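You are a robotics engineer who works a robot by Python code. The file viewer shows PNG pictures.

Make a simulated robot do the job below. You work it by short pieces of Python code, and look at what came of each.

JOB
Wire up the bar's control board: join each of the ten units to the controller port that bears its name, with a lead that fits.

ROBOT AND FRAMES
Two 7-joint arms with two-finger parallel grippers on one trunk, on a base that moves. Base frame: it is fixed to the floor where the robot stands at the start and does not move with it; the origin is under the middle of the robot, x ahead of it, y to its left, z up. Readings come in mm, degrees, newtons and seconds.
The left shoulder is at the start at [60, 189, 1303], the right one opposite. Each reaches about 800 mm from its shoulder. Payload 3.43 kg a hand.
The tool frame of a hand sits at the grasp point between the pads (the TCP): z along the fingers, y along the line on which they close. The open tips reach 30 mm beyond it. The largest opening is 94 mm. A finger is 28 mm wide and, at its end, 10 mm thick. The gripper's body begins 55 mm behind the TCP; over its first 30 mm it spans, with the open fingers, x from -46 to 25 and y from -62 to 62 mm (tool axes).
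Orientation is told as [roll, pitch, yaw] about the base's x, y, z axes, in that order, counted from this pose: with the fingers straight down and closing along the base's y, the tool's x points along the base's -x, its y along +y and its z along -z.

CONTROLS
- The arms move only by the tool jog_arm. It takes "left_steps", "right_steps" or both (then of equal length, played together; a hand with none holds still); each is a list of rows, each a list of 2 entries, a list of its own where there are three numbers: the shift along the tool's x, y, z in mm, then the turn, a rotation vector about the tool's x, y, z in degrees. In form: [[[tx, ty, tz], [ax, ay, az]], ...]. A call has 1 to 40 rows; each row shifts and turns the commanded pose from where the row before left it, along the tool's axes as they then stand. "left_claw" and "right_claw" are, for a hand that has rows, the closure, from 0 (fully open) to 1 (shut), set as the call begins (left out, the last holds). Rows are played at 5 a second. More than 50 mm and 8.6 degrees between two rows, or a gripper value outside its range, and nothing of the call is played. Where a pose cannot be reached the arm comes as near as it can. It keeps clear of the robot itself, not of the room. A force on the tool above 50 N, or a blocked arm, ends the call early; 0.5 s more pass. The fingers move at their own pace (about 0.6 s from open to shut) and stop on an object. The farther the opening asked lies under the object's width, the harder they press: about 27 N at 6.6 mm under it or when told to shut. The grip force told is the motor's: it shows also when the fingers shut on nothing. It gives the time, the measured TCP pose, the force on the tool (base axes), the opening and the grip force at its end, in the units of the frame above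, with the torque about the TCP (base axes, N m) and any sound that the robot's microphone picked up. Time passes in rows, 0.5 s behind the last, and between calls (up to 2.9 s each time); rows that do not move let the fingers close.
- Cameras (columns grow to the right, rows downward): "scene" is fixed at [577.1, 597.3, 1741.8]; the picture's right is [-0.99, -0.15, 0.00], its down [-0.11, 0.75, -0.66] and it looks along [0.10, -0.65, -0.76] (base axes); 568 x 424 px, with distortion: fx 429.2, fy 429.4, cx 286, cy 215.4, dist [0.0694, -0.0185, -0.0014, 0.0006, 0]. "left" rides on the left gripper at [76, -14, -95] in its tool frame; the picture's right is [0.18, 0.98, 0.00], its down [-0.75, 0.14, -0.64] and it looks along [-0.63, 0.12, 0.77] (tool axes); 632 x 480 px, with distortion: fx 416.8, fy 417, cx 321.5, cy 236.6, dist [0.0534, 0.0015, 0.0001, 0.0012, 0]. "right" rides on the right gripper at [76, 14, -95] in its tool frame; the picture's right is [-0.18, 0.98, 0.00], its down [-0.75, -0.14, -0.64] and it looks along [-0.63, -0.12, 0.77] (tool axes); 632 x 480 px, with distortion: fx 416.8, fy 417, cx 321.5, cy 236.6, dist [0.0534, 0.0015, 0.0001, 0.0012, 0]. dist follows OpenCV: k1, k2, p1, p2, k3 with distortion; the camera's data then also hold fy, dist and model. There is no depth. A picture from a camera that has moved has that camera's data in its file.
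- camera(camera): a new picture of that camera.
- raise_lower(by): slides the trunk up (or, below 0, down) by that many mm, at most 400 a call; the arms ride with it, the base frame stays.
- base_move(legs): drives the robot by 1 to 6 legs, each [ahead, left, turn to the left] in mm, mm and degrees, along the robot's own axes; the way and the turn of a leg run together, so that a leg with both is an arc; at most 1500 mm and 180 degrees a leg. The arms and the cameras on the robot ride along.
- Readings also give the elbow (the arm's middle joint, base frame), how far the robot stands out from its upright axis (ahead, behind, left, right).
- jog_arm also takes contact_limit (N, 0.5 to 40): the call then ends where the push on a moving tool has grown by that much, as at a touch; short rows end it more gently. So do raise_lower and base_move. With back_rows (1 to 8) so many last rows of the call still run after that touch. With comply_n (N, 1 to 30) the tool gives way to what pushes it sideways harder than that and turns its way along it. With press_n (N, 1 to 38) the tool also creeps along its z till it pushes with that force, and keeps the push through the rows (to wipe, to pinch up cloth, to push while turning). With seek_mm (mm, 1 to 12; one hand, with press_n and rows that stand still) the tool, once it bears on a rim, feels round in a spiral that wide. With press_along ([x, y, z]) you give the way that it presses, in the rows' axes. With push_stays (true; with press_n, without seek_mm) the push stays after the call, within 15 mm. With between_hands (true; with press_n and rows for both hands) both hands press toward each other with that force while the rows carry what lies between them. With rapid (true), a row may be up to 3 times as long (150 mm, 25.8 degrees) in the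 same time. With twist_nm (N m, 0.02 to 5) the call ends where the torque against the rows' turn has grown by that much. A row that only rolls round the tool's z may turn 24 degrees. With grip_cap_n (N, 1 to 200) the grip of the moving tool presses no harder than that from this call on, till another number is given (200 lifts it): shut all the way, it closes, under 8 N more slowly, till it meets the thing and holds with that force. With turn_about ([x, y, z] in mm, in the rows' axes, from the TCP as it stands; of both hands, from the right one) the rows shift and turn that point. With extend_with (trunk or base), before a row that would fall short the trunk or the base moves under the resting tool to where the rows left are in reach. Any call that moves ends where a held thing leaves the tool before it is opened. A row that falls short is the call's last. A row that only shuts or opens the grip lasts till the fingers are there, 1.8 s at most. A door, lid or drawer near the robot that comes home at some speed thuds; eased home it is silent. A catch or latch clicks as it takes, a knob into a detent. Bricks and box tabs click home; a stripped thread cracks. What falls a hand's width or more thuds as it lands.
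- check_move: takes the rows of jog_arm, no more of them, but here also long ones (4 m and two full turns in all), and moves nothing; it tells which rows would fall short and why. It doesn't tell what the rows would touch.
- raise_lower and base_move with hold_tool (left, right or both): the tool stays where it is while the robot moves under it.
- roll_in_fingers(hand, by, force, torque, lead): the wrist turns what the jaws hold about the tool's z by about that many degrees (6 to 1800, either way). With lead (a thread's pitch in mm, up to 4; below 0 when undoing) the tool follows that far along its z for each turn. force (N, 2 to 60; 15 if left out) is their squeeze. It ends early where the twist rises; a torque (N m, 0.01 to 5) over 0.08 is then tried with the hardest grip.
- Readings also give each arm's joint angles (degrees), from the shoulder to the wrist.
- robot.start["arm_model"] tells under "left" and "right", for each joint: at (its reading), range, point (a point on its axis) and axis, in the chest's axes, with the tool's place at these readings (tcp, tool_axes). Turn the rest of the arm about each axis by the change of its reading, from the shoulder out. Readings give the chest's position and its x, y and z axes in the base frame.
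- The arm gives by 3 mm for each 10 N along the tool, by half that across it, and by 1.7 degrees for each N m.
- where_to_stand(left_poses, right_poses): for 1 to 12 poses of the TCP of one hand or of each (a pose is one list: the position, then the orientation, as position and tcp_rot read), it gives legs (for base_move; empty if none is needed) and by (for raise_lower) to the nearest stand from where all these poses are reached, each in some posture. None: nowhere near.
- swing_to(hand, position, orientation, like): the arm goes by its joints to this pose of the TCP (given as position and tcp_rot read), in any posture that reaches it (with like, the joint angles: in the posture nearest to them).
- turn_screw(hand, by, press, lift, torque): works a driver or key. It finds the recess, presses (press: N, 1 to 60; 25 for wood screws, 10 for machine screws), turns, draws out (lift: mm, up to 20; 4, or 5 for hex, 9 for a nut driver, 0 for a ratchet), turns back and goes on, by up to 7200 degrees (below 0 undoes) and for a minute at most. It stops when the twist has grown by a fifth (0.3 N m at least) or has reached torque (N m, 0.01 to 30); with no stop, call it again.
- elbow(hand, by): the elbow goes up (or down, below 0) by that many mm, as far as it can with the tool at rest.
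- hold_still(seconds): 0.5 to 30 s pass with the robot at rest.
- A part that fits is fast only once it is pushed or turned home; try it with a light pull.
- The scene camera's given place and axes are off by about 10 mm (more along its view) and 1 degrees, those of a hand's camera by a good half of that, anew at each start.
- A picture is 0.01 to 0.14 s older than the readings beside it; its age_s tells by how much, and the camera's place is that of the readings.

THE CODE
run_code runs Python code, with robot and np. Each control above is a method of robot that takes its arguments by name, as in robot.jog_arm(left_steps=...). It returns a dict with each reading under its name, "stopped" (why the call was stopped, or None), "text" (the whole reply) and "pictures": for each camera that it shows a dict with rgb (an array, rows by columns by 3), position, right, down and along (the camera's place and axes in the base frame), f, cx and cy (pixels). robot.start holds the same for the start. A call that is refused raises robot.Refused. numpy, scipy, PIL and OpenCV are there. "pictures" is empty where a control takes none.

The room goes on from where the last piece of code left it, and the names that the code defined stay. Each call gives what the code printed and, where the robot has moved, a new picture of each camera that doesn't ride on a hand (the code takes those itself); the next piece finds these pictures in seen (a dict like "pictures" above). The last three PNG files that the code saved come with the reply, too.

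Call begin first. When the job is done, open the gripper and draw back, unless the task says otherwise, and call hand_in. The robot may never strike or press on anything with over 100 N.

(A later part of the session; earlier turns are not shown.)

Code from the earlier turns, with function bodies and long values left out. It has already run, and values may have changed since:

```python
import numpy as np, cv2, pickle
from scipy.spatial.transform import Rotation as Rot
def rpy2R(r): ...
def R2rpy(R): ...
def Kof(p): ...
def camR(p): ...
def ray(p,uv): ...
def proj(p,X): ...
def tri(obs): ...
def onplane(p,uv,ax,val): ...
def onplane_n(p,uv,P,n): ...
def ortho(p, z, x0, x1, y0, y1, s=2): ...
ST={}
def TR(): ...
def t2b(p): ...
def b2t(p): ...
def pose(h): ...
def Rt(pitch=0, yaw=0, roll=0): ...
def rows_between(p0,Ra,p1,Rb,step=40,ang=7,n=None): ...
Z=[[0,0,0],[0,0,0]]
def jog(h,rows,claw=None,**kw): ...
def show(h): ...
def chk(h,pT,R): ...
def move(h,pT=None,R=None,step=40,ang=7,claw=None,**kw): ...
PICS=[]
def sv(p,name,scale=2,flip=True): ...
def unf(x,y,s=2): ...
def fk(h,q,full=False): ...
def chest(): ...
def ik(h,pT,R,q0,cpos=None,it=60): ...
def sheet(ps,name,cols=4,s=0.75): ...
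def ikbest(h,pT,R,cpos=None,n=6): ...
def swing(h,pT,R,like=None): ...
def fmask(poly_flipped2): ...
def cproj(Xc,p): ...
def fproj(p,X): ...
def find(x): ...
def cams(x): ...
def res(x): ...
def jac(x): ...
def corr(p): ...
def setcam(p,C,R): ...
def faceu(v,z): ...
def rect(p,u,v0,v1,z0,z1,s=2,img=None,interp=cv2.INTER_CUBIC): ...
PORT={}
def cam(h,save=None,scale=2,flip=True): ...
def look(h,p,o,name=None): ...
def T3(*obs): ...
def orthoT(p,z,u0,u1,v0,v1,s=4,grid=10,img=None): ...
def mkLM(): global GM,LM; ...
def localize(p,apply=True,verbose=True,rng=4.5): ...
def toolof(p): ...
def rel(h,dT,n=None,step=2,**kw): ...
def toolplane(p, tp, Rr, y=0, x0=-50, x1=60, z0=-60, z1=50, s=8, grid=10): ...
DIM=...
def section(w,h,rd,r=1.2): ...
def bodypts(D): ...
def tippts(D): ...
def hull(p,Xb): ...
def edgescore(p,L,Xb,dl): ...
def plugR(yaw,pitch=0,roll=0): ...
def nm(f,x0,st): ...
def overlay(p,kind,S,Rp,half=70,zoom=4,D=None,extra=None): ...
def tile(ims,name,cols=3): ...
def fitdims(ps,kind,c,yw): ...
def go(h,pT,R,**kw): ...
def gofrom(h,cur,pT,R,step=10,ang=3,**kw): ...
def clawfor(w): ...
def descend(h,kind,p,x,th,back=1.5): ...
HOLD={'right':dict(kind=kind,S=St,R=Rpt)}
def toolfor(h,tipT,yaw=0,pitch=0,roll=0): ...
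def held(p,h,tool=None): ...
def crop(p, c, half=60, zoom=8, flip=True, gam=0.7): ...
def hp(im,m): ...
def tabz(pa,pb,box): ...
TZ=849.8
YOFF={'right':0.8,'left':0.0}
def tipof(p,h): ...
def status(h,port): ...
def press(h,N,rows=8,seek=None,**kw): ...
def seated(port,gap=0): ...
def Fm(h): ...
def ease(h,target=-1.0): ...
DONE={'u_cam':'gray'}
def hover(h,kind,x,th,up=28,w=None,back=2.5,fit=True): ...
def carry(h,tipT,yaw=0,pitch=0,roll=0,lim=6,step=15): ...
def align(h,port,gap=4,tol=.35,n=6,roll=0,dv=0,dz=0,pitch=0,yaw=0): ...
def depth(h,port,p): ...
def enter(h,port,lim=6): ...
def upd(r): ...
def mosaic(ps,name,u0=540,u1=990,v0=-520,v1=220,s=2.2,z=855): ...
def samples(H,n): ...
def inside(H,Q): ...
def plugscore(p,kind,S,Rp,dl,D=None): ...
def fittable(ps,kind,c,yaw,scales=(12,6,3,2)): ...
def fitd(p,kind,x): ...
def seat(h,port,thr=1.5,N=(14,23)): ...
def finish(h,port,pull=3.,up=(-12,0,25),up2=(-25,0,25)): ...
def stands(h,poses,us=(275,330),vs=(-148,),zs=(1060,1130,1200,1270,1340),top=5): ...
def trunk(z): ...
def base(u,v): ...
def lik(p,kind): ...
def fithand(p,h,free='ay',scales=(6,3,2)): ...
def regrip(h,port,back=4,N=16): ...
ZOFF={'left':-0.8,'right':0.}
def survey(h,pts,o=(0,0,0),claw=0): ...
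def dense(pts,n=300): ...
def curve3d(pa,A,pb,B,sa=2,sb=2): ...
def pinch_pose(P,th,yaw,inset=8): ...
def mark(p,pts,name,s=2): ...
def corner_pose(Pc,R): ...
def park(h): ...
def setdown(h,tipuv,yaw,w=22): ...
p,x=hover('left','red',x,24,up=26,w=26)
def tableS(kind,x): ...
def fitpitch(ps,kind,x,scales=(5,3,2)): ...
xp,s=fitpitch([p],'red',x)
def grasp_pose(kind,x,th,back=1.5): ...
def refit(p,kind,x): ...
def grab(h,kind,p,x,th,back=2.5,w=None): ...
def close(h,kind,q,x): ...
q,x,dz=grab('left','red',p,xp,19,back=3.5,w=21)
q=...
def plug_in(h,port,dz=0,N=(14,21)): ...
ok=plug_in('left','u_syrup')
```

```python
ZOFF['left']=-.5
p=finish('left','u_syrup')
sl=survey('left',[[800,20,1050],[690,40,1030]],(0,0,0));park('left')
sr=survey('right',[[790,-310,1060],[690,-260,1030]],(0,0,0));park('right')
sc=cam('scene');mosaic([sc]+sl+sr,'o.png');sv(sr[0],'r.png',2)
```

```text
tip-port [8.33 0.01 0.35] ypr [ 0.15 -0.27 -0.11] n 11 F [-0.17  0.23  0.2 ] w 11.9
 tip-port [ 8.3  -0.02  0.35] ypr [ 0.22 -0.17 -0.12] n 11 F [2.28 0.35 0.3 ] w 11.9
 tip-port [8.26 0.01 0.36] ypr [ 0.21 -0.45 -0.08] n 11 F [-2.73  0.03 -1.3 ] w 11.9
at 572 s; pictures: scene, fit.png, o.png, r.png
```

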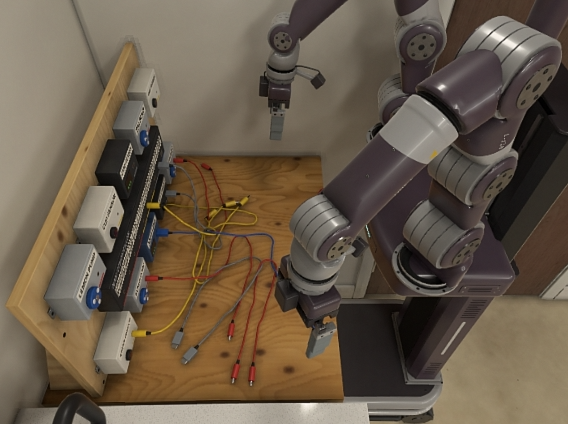

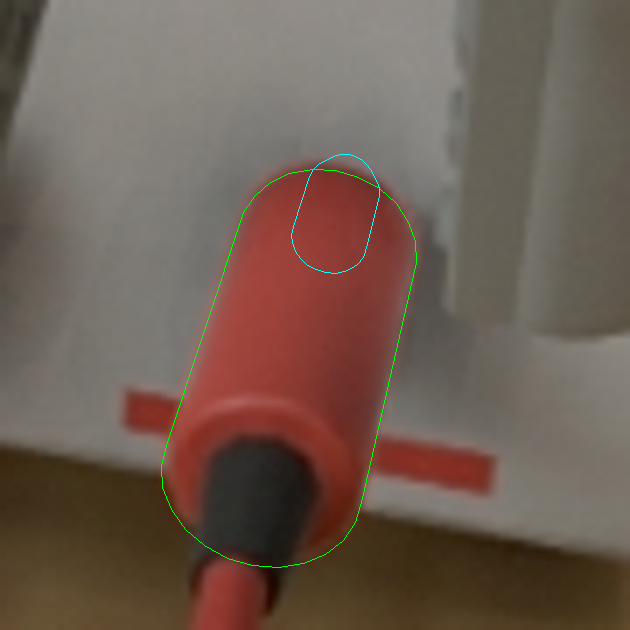

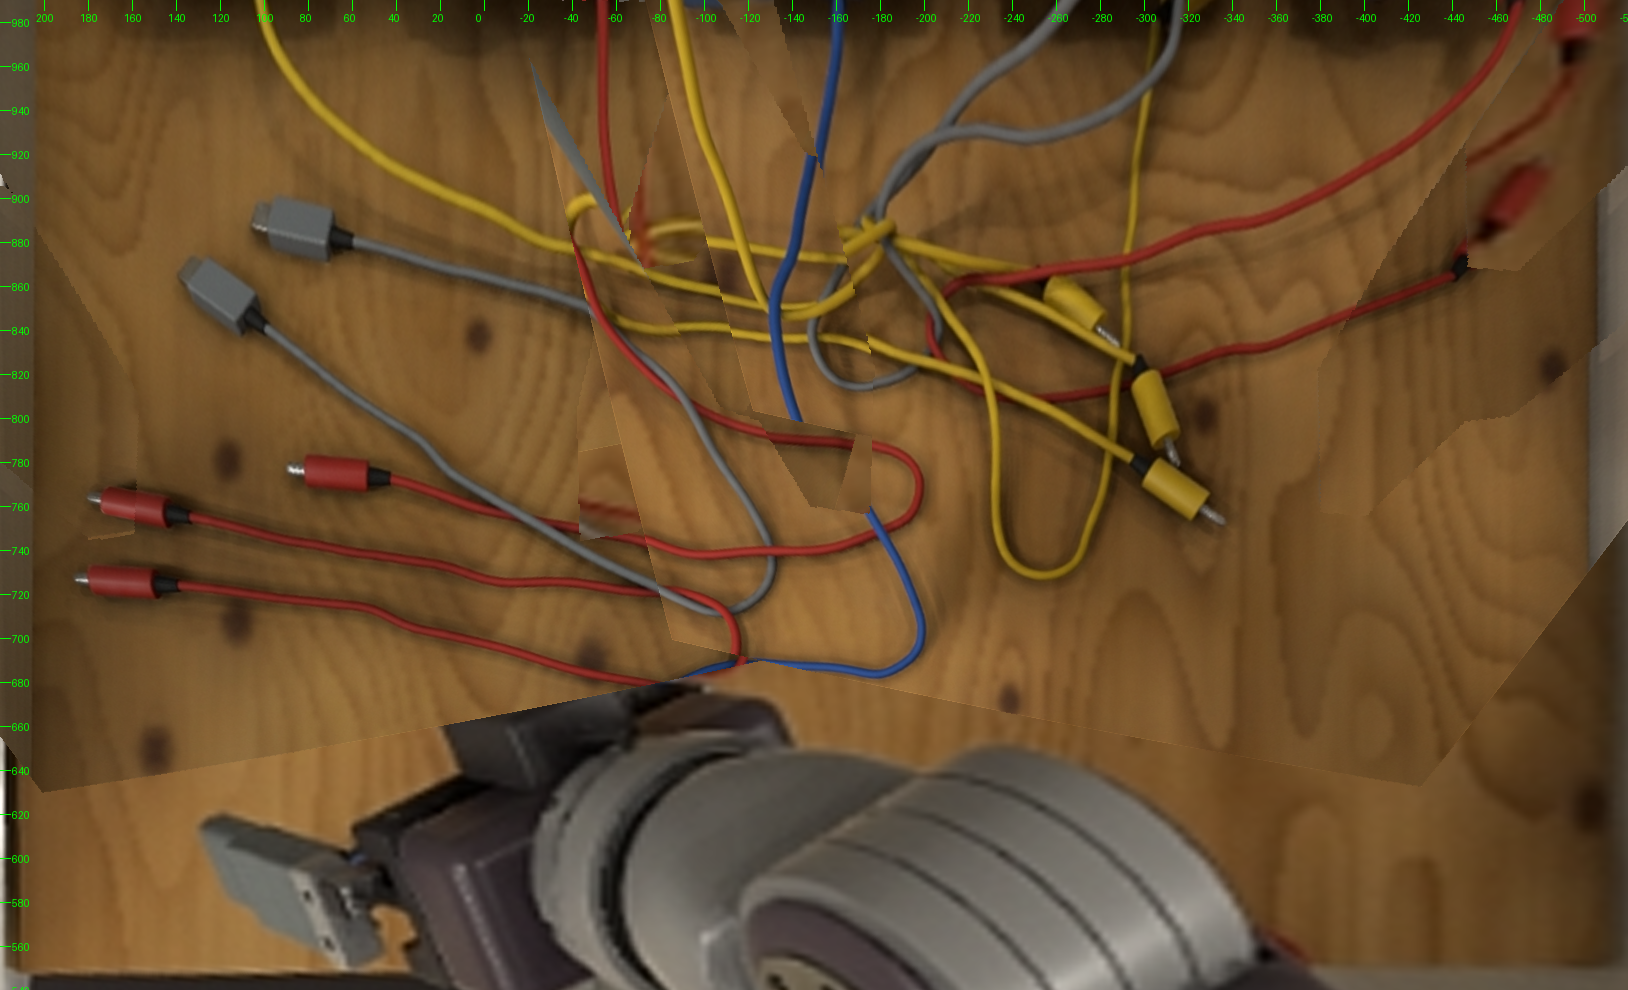

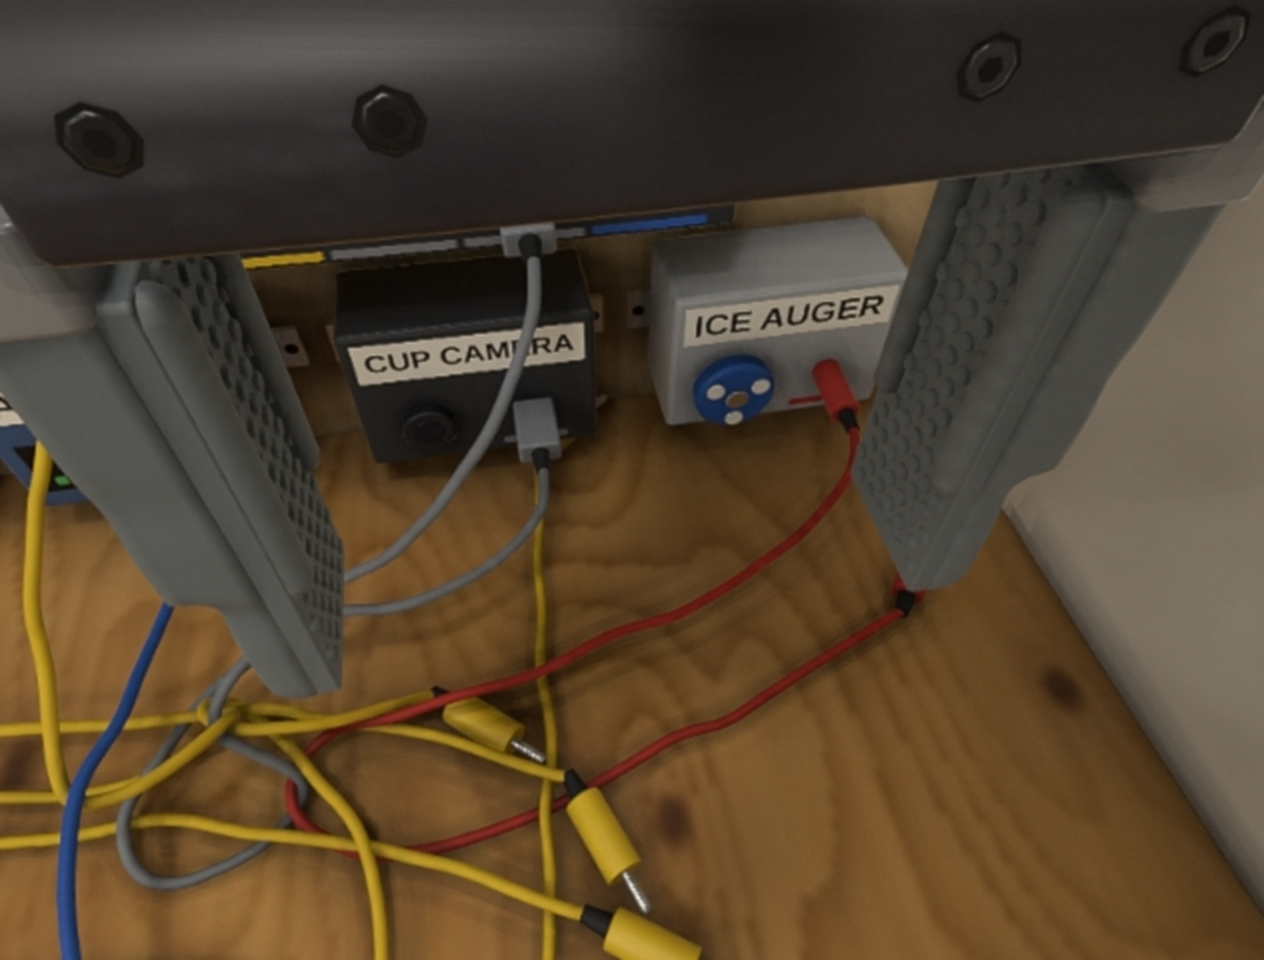

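```python
stands('right',[grasp_pose('red',[880,-452,-25],26),([830,-300,1070],Rt(26)),([935,-84,1023],Rt(26))],us=(330,),vs=(-166,),zs=(1080,1150,1220))
go('right',[830,-415,990],Rt(22,-15),claw=clawfor(50));jog('right',[Z]);p=cam('right','r.png',1.5);localize(p)
x,s=fittable([p],'red',(880,-452),-25);print(x,s,fitpitch([p],'red',x));overlay(p,'red',*tableS('red',x)).save('fit.png')
```

```text
13 (330, -166, 1150) [  7.  19.  75.  48. -30.  15.  44.] [ -9.   3.  35.  95. -10.  22.  18.] [-31.  49.  13.  56. -20.  42.  43.]
12 (330, -166, 1220) [  7.  31.  81.  32. -35.  13.  50.] [ -9.  -6.  69.  72. -11.  20.  19.] [-31.  54.  16.  55. -23.  34.  48.]
4 (330, -166, 1080) [  7.  10.  68.  58. -22.  21.  36.] [-9.  4. 21. 97. -7. 32. 14.] [-31.  46.   8.  54. -17.  51.  39.]
loc n 16 d [-0.08 -0.66 -0.48  0.   -0.01 -0.07] res 0.04
[ 884.51 -453.7   -36.64] 0.7307938122755924 (array([ 884.46, -453.68,  -36.69,   -0.45]), 0.73)
at 574 s; pictures: scene, r.png, fit.png
```

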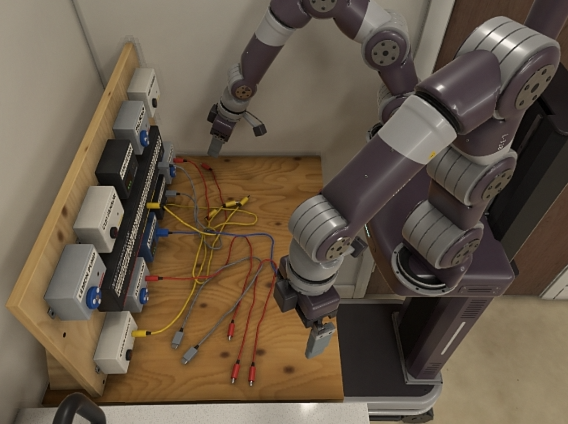

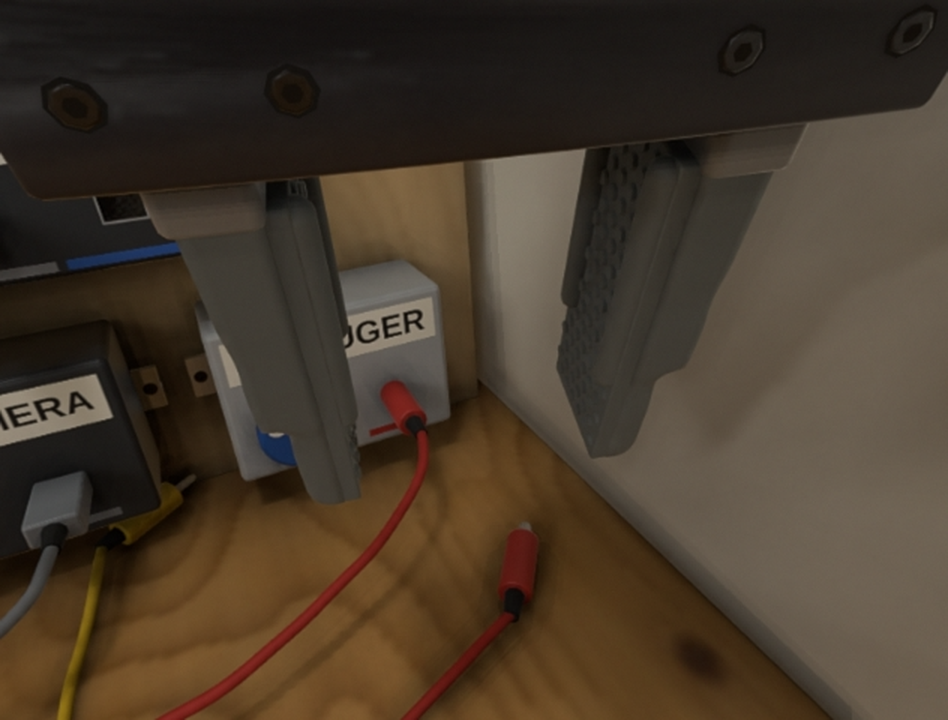

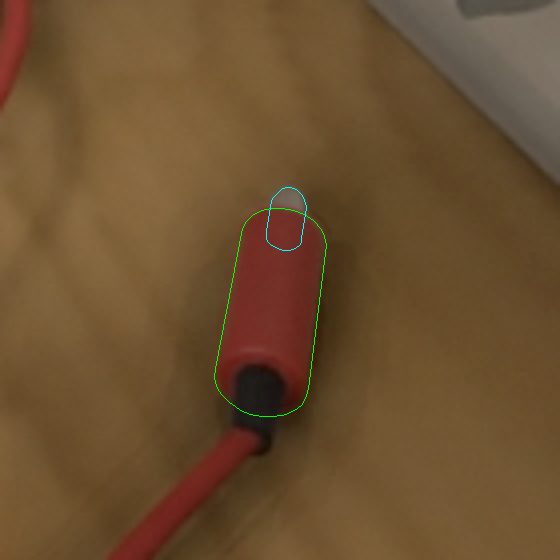

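```python
def pick(h,kind,x,th,back=3.5,w=None,pitch=True,hw=None):
    p,x1=hover(h,kind,x,th,back=back,w=hw,fit=False)
    x3,s=fittable([p],kind,x[:2],x[2]);xp,sp=fitpitch([p],kind,np.r_[x3,x[3] if len(x)>3 else 1]);print('fit',x3,round(s,2),xp,sp,ST[h+'_joint angles'])
    x=xp if (pitch and xp[3]>2.5 and sp>s) else x3
    overlay(p,kind,*tableS(kind,x),half=80).save('fit.png')
    if max(s,sp)<.3 or np.linalg.norm(x[:2]-np.array(x1[:2]))>8: print('poor fit');return None
    q,x,dz=grab(h,kind,p,x,th,back=back,w=w)
    if abs(dz)<2.5: return close(h,kind,q,x)
    sv(q,'h.png',1.5);print('early stop');globals().update(q=q,x=x)
q=pick('right','red',x,26,hw=28)
```

```text
fit [ 884.34 -453.15  -35.87] 0.68 [ 884.15 -452.97  -35.95    0.61] 0.68 [4.6, 27.2, 46.2, 73.5, -52.7, 16.8, 80.5]
 fit2 [ 885.32 -454.75  -35.26] 0.64
 touch True [ 875.29 -446.79  883.12] want [ 872.7  -446.71  882.9 ] read z 883.2
 at touch [ 885.93 -456.2   -34.91] 0.56 dz -0.3 S [-13.87  -1.13  36.3 ] pitch fit (array([ 885.55, -455.86,  -35.03,    0.83]), 0.57)
 width 11.7 26.6 theta 26.1 corner ahead of shoulder -2.7
 F [-0.28  0.15 -0.5 ] 11.7 in hand ({'a': np.float64(0.28), 'y': np.float64(0.09), 'p': np.float64(-5.23)}, 0.4)
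at 585 s; pictures: scene, h.png, fit.png
```

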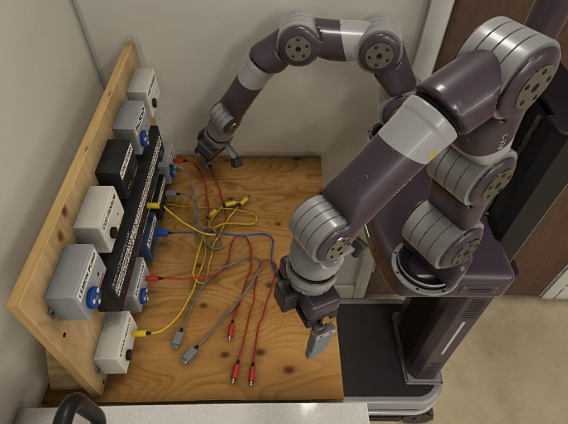

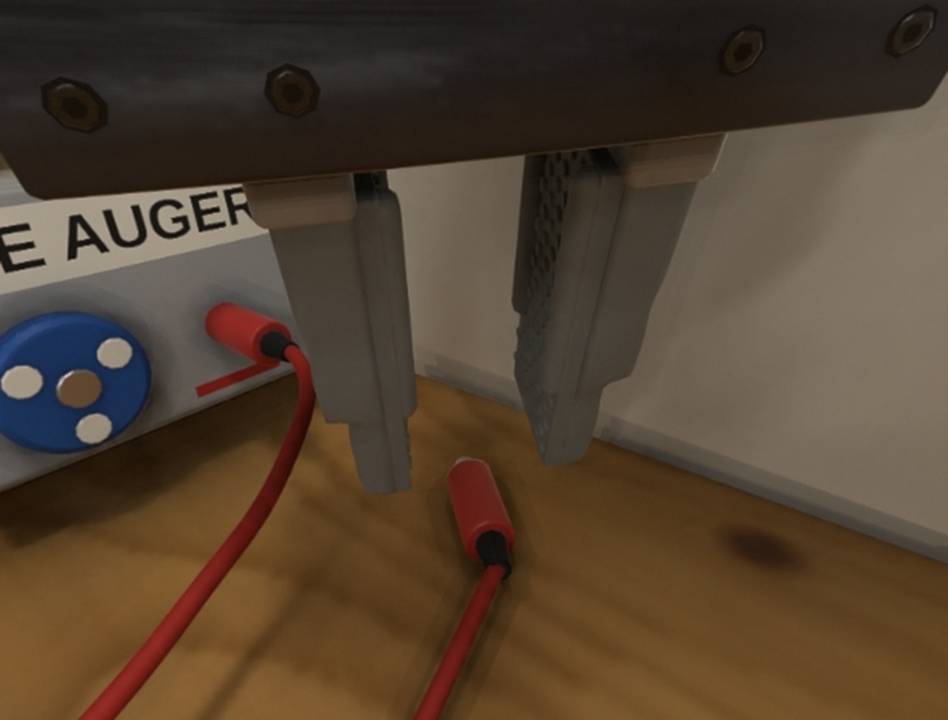

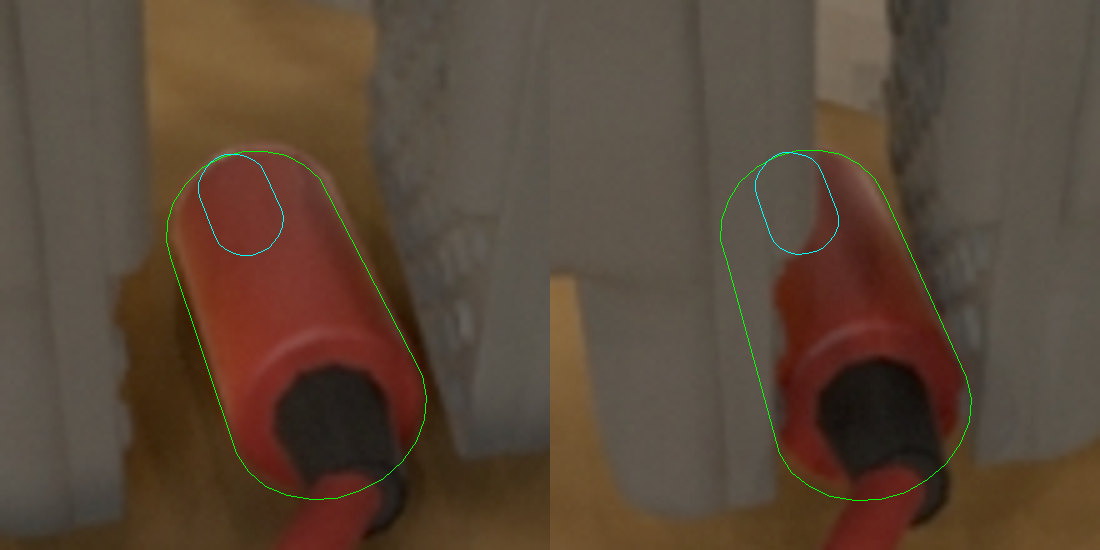

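```python
def tweak(h,p=0,a=0,z=0,piv=-20):
    H=HOLD[h];c=H['S']+H['R']@[piv+a,0,z];H['R']=H['R']@Rot.from_euler('Y',-p,degrees=True).as_matrix();H['S']=c-H['R'][:,0]*piv
tweak('right',p=-2.2,piv=-9)
ims=[]
for t_,yw in (([880,-430,950],-30),([865,-330,1040],-15),([880,-220,1060],5),([925,-125,1030],15)):
    carry('right',t_,yw,lim=3,step=15);ims.append(crop(cam('scene'),(215,225),80,5,flip=False,gam=.9))
tile(ims,'sh.png',2)
```

```text
carried F [-0.1   0.02 -0.3 ] w 11.7 j [1.1, 13.2, 45.6, 85.2, -50.8, 16.8, 75.0]
 carried F [0.42 0.74 0.  ] w 11.7 j [-9.9, 5.1, 31.2, 99.4, -33.2, 21.4, 53.4]
 carried F [-0.07  0.21 -0.6 ] w 11.7 j [-18.6, 11.9, 23.0, 95.8, -16.8, 22.4, 27.7]
 carried F [ 0.72 -1.23  0.8 ] w 11.7 j [-25.6, 27.4, 19.1, 81.0, -11.3, 24.5, 19.3]
at 604 s; pictures: scene, sh.png
```

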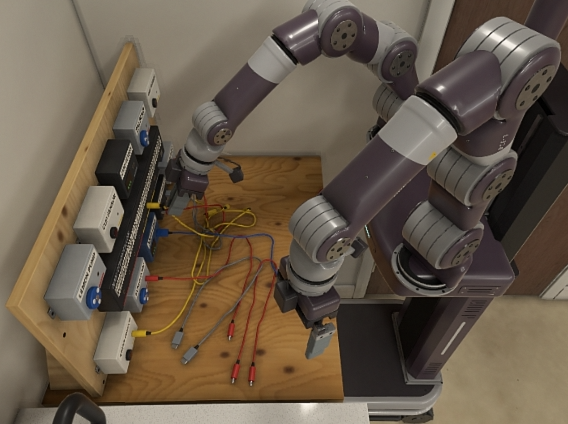

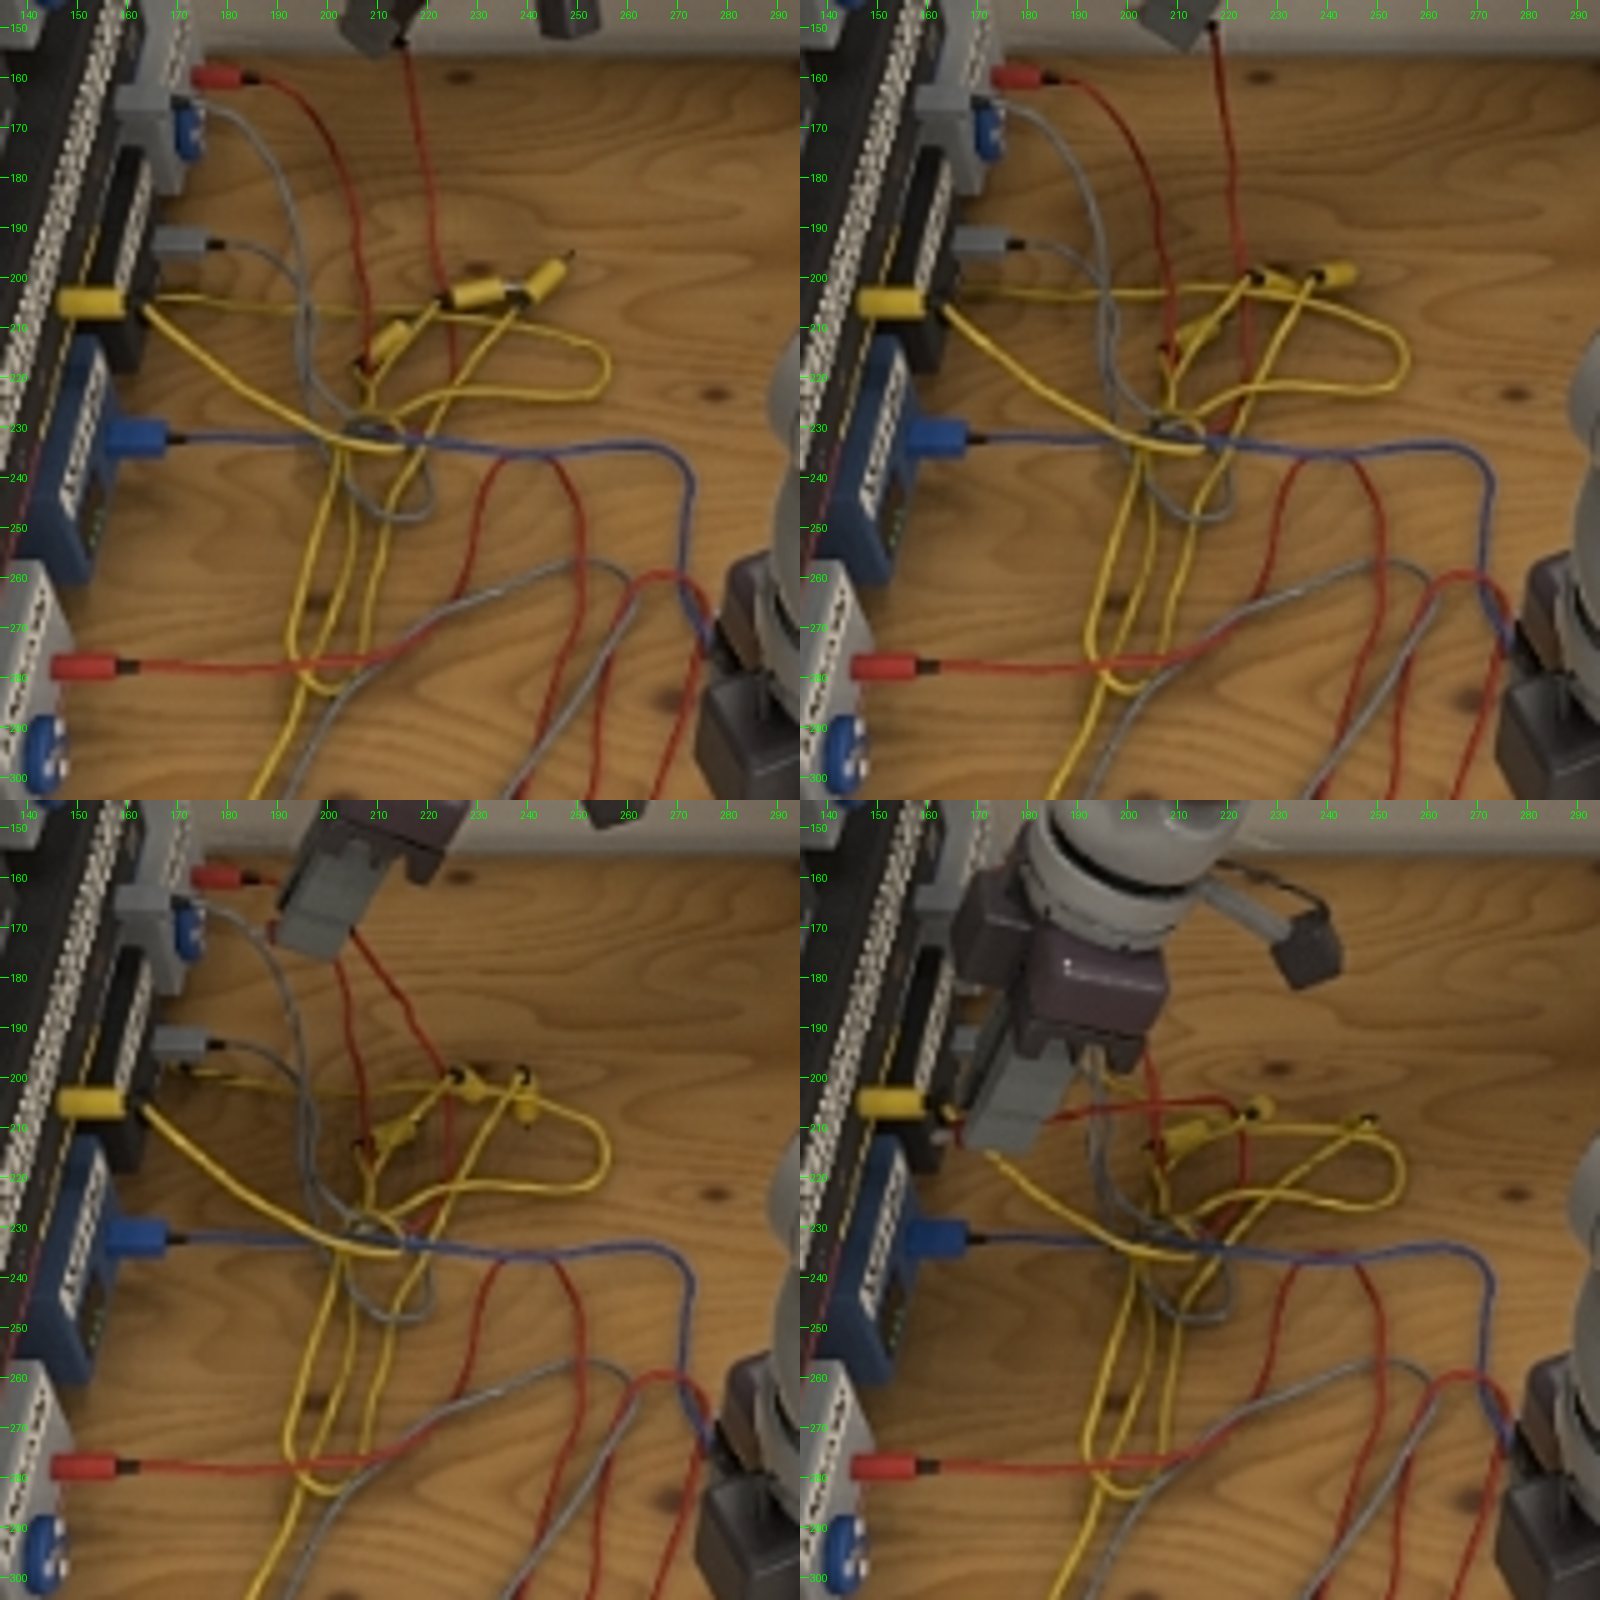

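```python
carry('right',[945,-88,1005],5,lim=3,step=8);print(Fm('right'))
ok=plug_in('right','c_ice');print(ok);crop(cam('scene'),(215,225),80,5,flip=False,gam=.9).save('sh.png')
```

```text
carried F [-1.23 -0.11 -1.2 ] w 11.7 j [-31.0, 38.5, 17.5, 68.2, -22.9, 32.2, 42.3]
[-0.1  -0.03 -0.41]
 carried F [-0.27  0.24 -1.  ] w 11.7 j [-32.0, 43.2, 16.2, 62.7, -25.1, 35.9, 49.8]
 tip err [-11.45   1.88  -0.75] ypr [-0.37 -0.08  0.14] n 89
 tip err [-1.29 -0.32 -0.46] ypr [-0.01  0.2  -0.25] n 103
 tip err [-0.15 -0.05  0.67] ypr [-0.05  0.2  -0.21] n 106
 tip err [-0.19 -0.17  0.46] ypr [-0.05  0.2  -0.24] n 105
 tip err [-0.57  0.1  -1.04] ypr [-0.03  0.19 -0.27] n 101
 tip err [0.54 0.35 0.58] ypr [-0.06  0.2  -0.21] n 106
 in hand {'a': np.float64(-0.22), 'y': np.float64(0.38), 'p': np.float64(-0.87)} 0.37 [-31.3, 45.6, 14.7, 60.0, -24.3, 37.2, 47.6]
 tip-port [ 2.54 -0.04  0.97] ypr [-0.1  -0.28 -0.27] n 104 F [-0.57  0.9  -0.9 ] w 11.7
  [sound] 625.0 heard: snap
 press 14 ['heard: snap']
 tip-port [ 6.89 -0.06  0.92] ypr [ 0.04 -0.41 -0.21] n 102 F [-9.26  0.96  0.4 ] w 11.7
 press 21 []
 tip-port [ 8.33 -0.06  0.76] ypr [-0.02 -1.08 -0.38] n 99 F [-21.65  -0.52  -0.7 ] w 11.7
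 torque [-0.07, 0.51, -0.06]
True
at 627 s; pictures: scene, h.png, seat.png, sh.png
```

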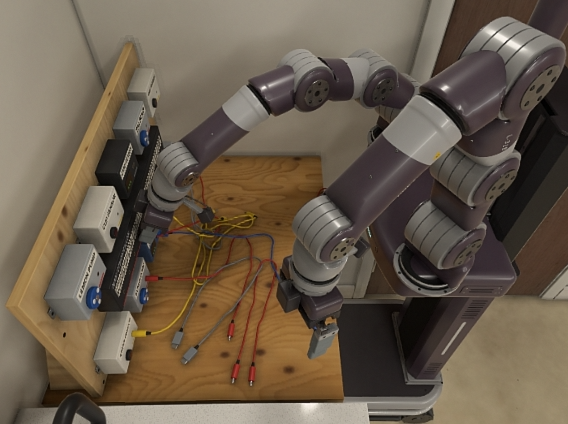

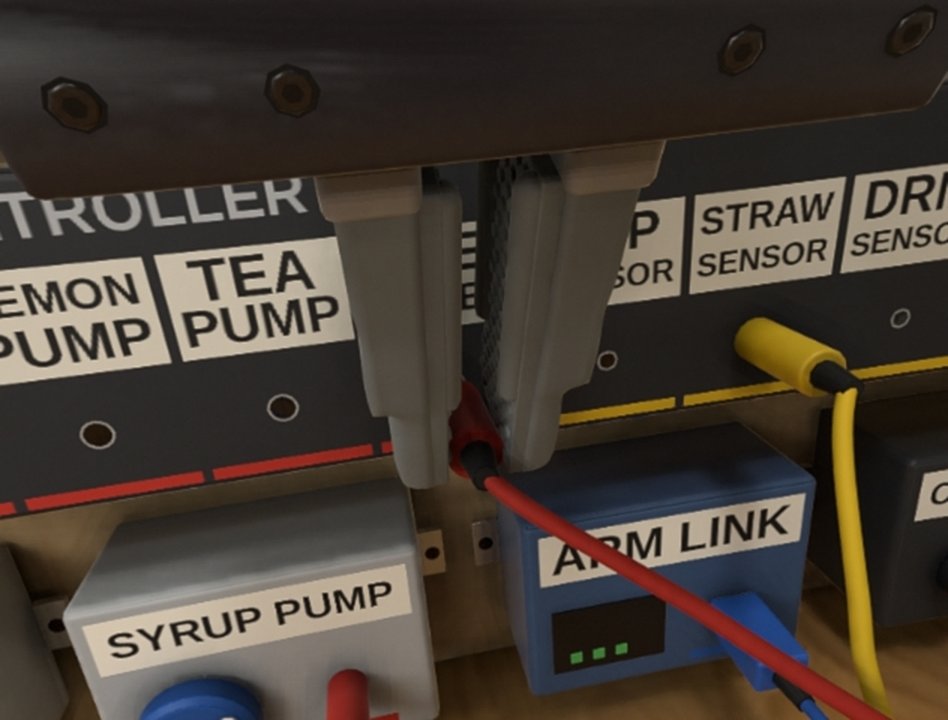

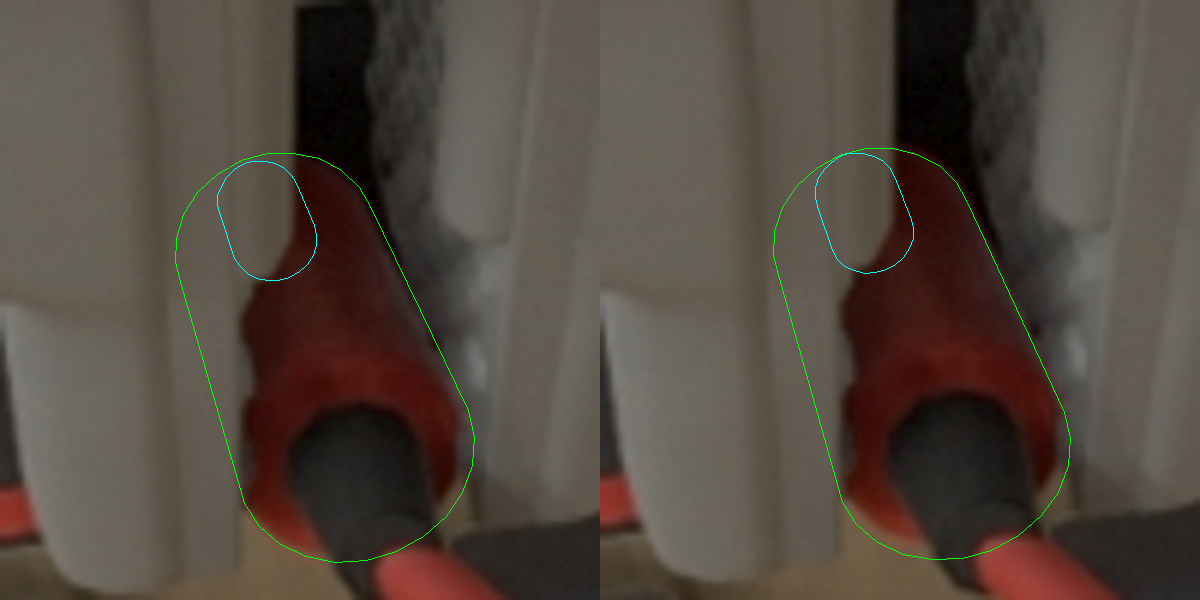

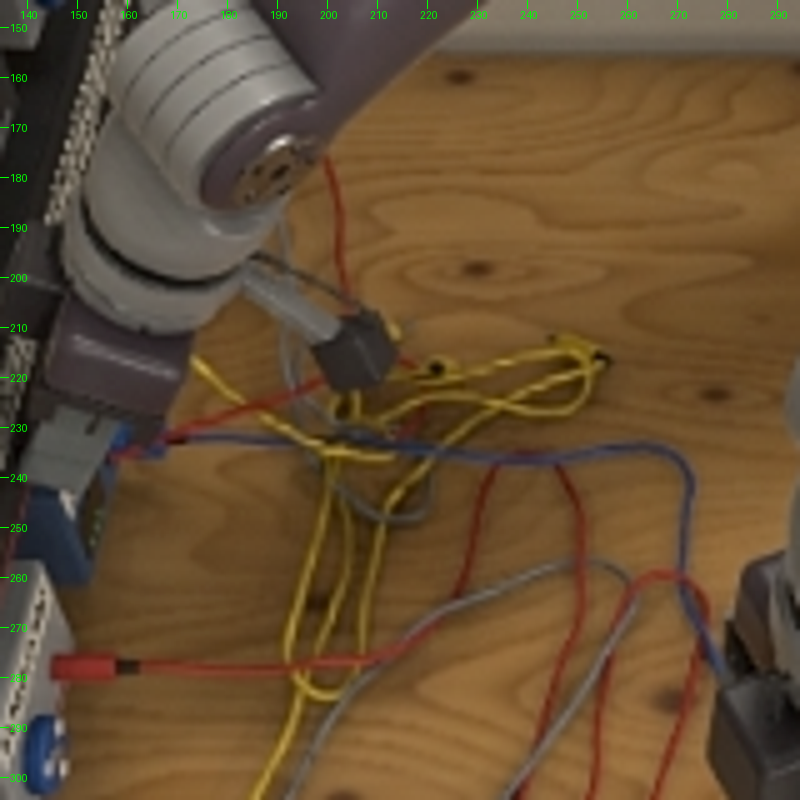

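```python
p=finish('right','c_ice')
print(DONE)
show('right'); show('left')
```

```text
tip-port [ 8.33 -0.11  0.78] ypr [-0.06 -0.16 -0.08] n 102 F [-0.61 -0.   -2.3 ] w 11.7
 tip-port [ 8.29 -0.11  0.83] ypr [-0.09  0.09 -0.06] n 103 F [ 5.    0.22 -4.  ] w 11.7
 tip-port [ 8.3  -0.1   0.81] ypr [-0.03 -0.34 -0.2 ] n 101 F [-4.59 -0.18 -2.  ] w 11.7
{'u_cam': 'gray', 'c_cam': 'gray', 'u_ice': 'red', 'u_straw': 'yel', 'u_arm': 'blue', 'c_straw': 'yel', 'u_syrup': 'red', 'c_ice': 'red'}
right T [ 906.16  -87.53 1073.1 ] rpyT [ -0.2 -28.3   0. ] F [ 0.79  0.48 -0.1 ] w 20.8 g 0.1 j [-32.6, 37.4, 14.6, 65.1, -23.0, 40.7, 47.0] t 640.2
left T [ 639.15  173.75 1126.9 ] rpyT [-0.4 -5.4 25.3] F [ 0.63 -0.5   0.  ] w 93.5 g 0.0 j [31.5, 2.5, -4.6, 129.4, 1.2, 47.4, -6.7] t 640.2
at 640 s; pictures: scene, h.png, fit.png
```

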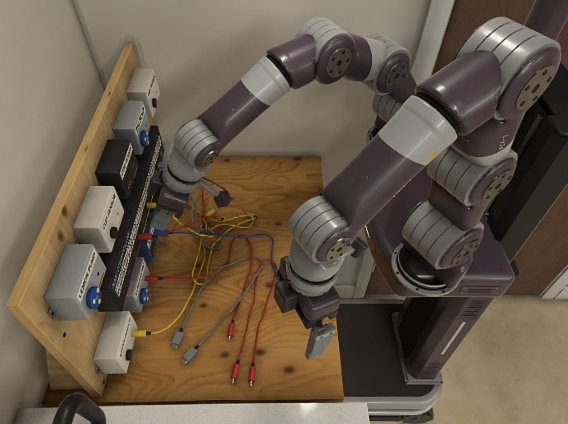

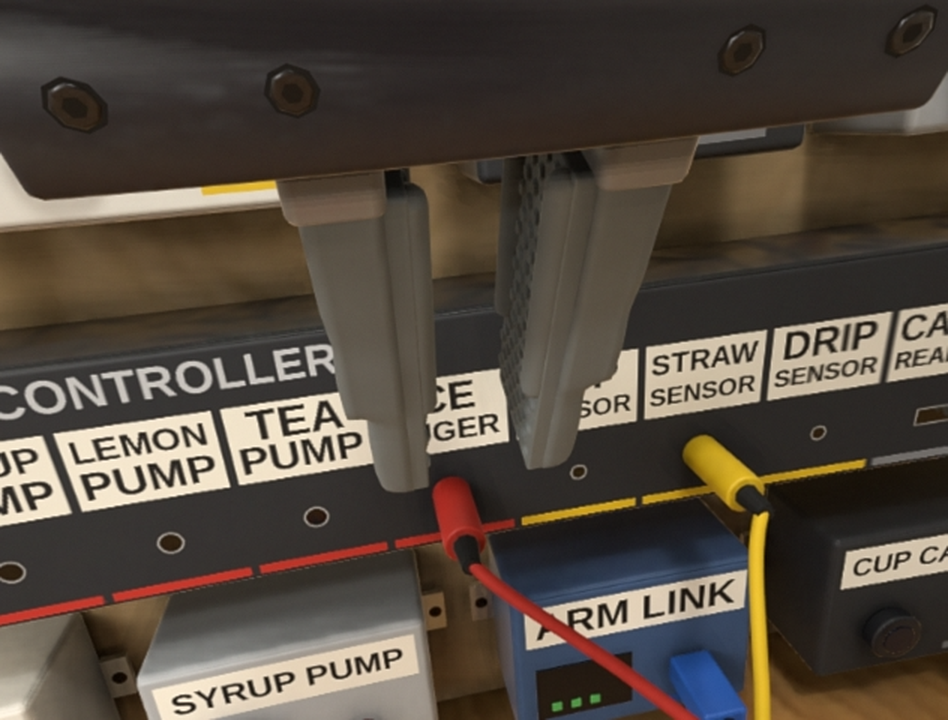

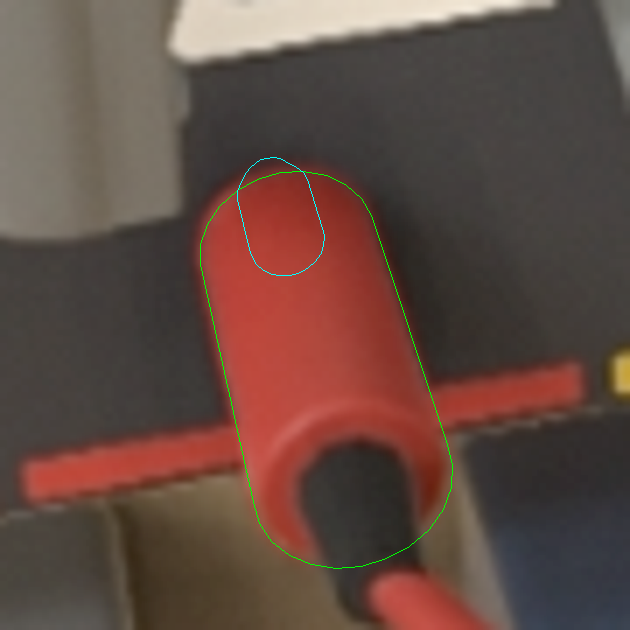

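```python
SV=survey('right',[[820,-110,1075],[800,-230,1075],[800,-340,1075],[700,-330,1075],[700,-200,1075]],o=(5,0,0))
for i,p_ in enumerate(SV): localize(p_,verbose=False)
sv(SV[0],'a.png',2);sv(SV[1],'b.png',2);sv(SV[2],'c.png',2)
```

```text
Traceback (most recent call last):
  File "code101", line 1, in <module>
    SV=survey('right',[[820,-110,1075],[800,-230,1075],[800,-340,1075],[700,-330,1075],[700,-200,1075]],o=(5,0,0))
  File "code58", line 20, in survey
    go(h,pt,Rt(*o),claw=claw);jog(h,[Z]);out.append(cam(h))
    ~~^^^^^^^^^^^^^^^^^^^^^^^
  File "code25", line 5, in go
    if 'every row' not in t: raise RuntimeError(t)
                             ^^^^^^^^^^^^^^^^^^^^^
RuntimeError: right hand would fall short: row 4 (row 4: joint 6 at its end (1 is at the shoulder); short by 8.0 mm and 2.0 degrees; the last pose is in reach with the trunk moved by 50.0 mm; with extend_with the robot looks for a place from which the rows are in reach)
at 640 s; pictures: scene
```

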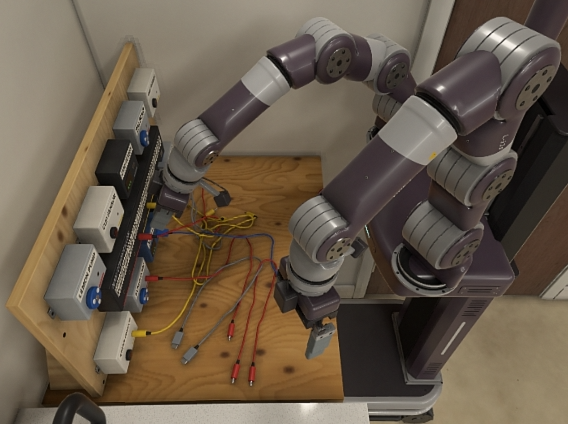

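```python
SV=survey('right',[[820,-110,1050],[810,-230,1040],[810,-340,1040],[720,-330,1030],[720,-200,1030]],o=(14,0,0))
for i,p_ in enumerate(SV): localize(p_,verbose=False)
sv(SV[0],'a.png',2);sv(SV[1],'b.png',2);sv(SV[2],'c.png',2)
```

```text
at 649 s; pictures: scene, a.png, b.png, c.png
```

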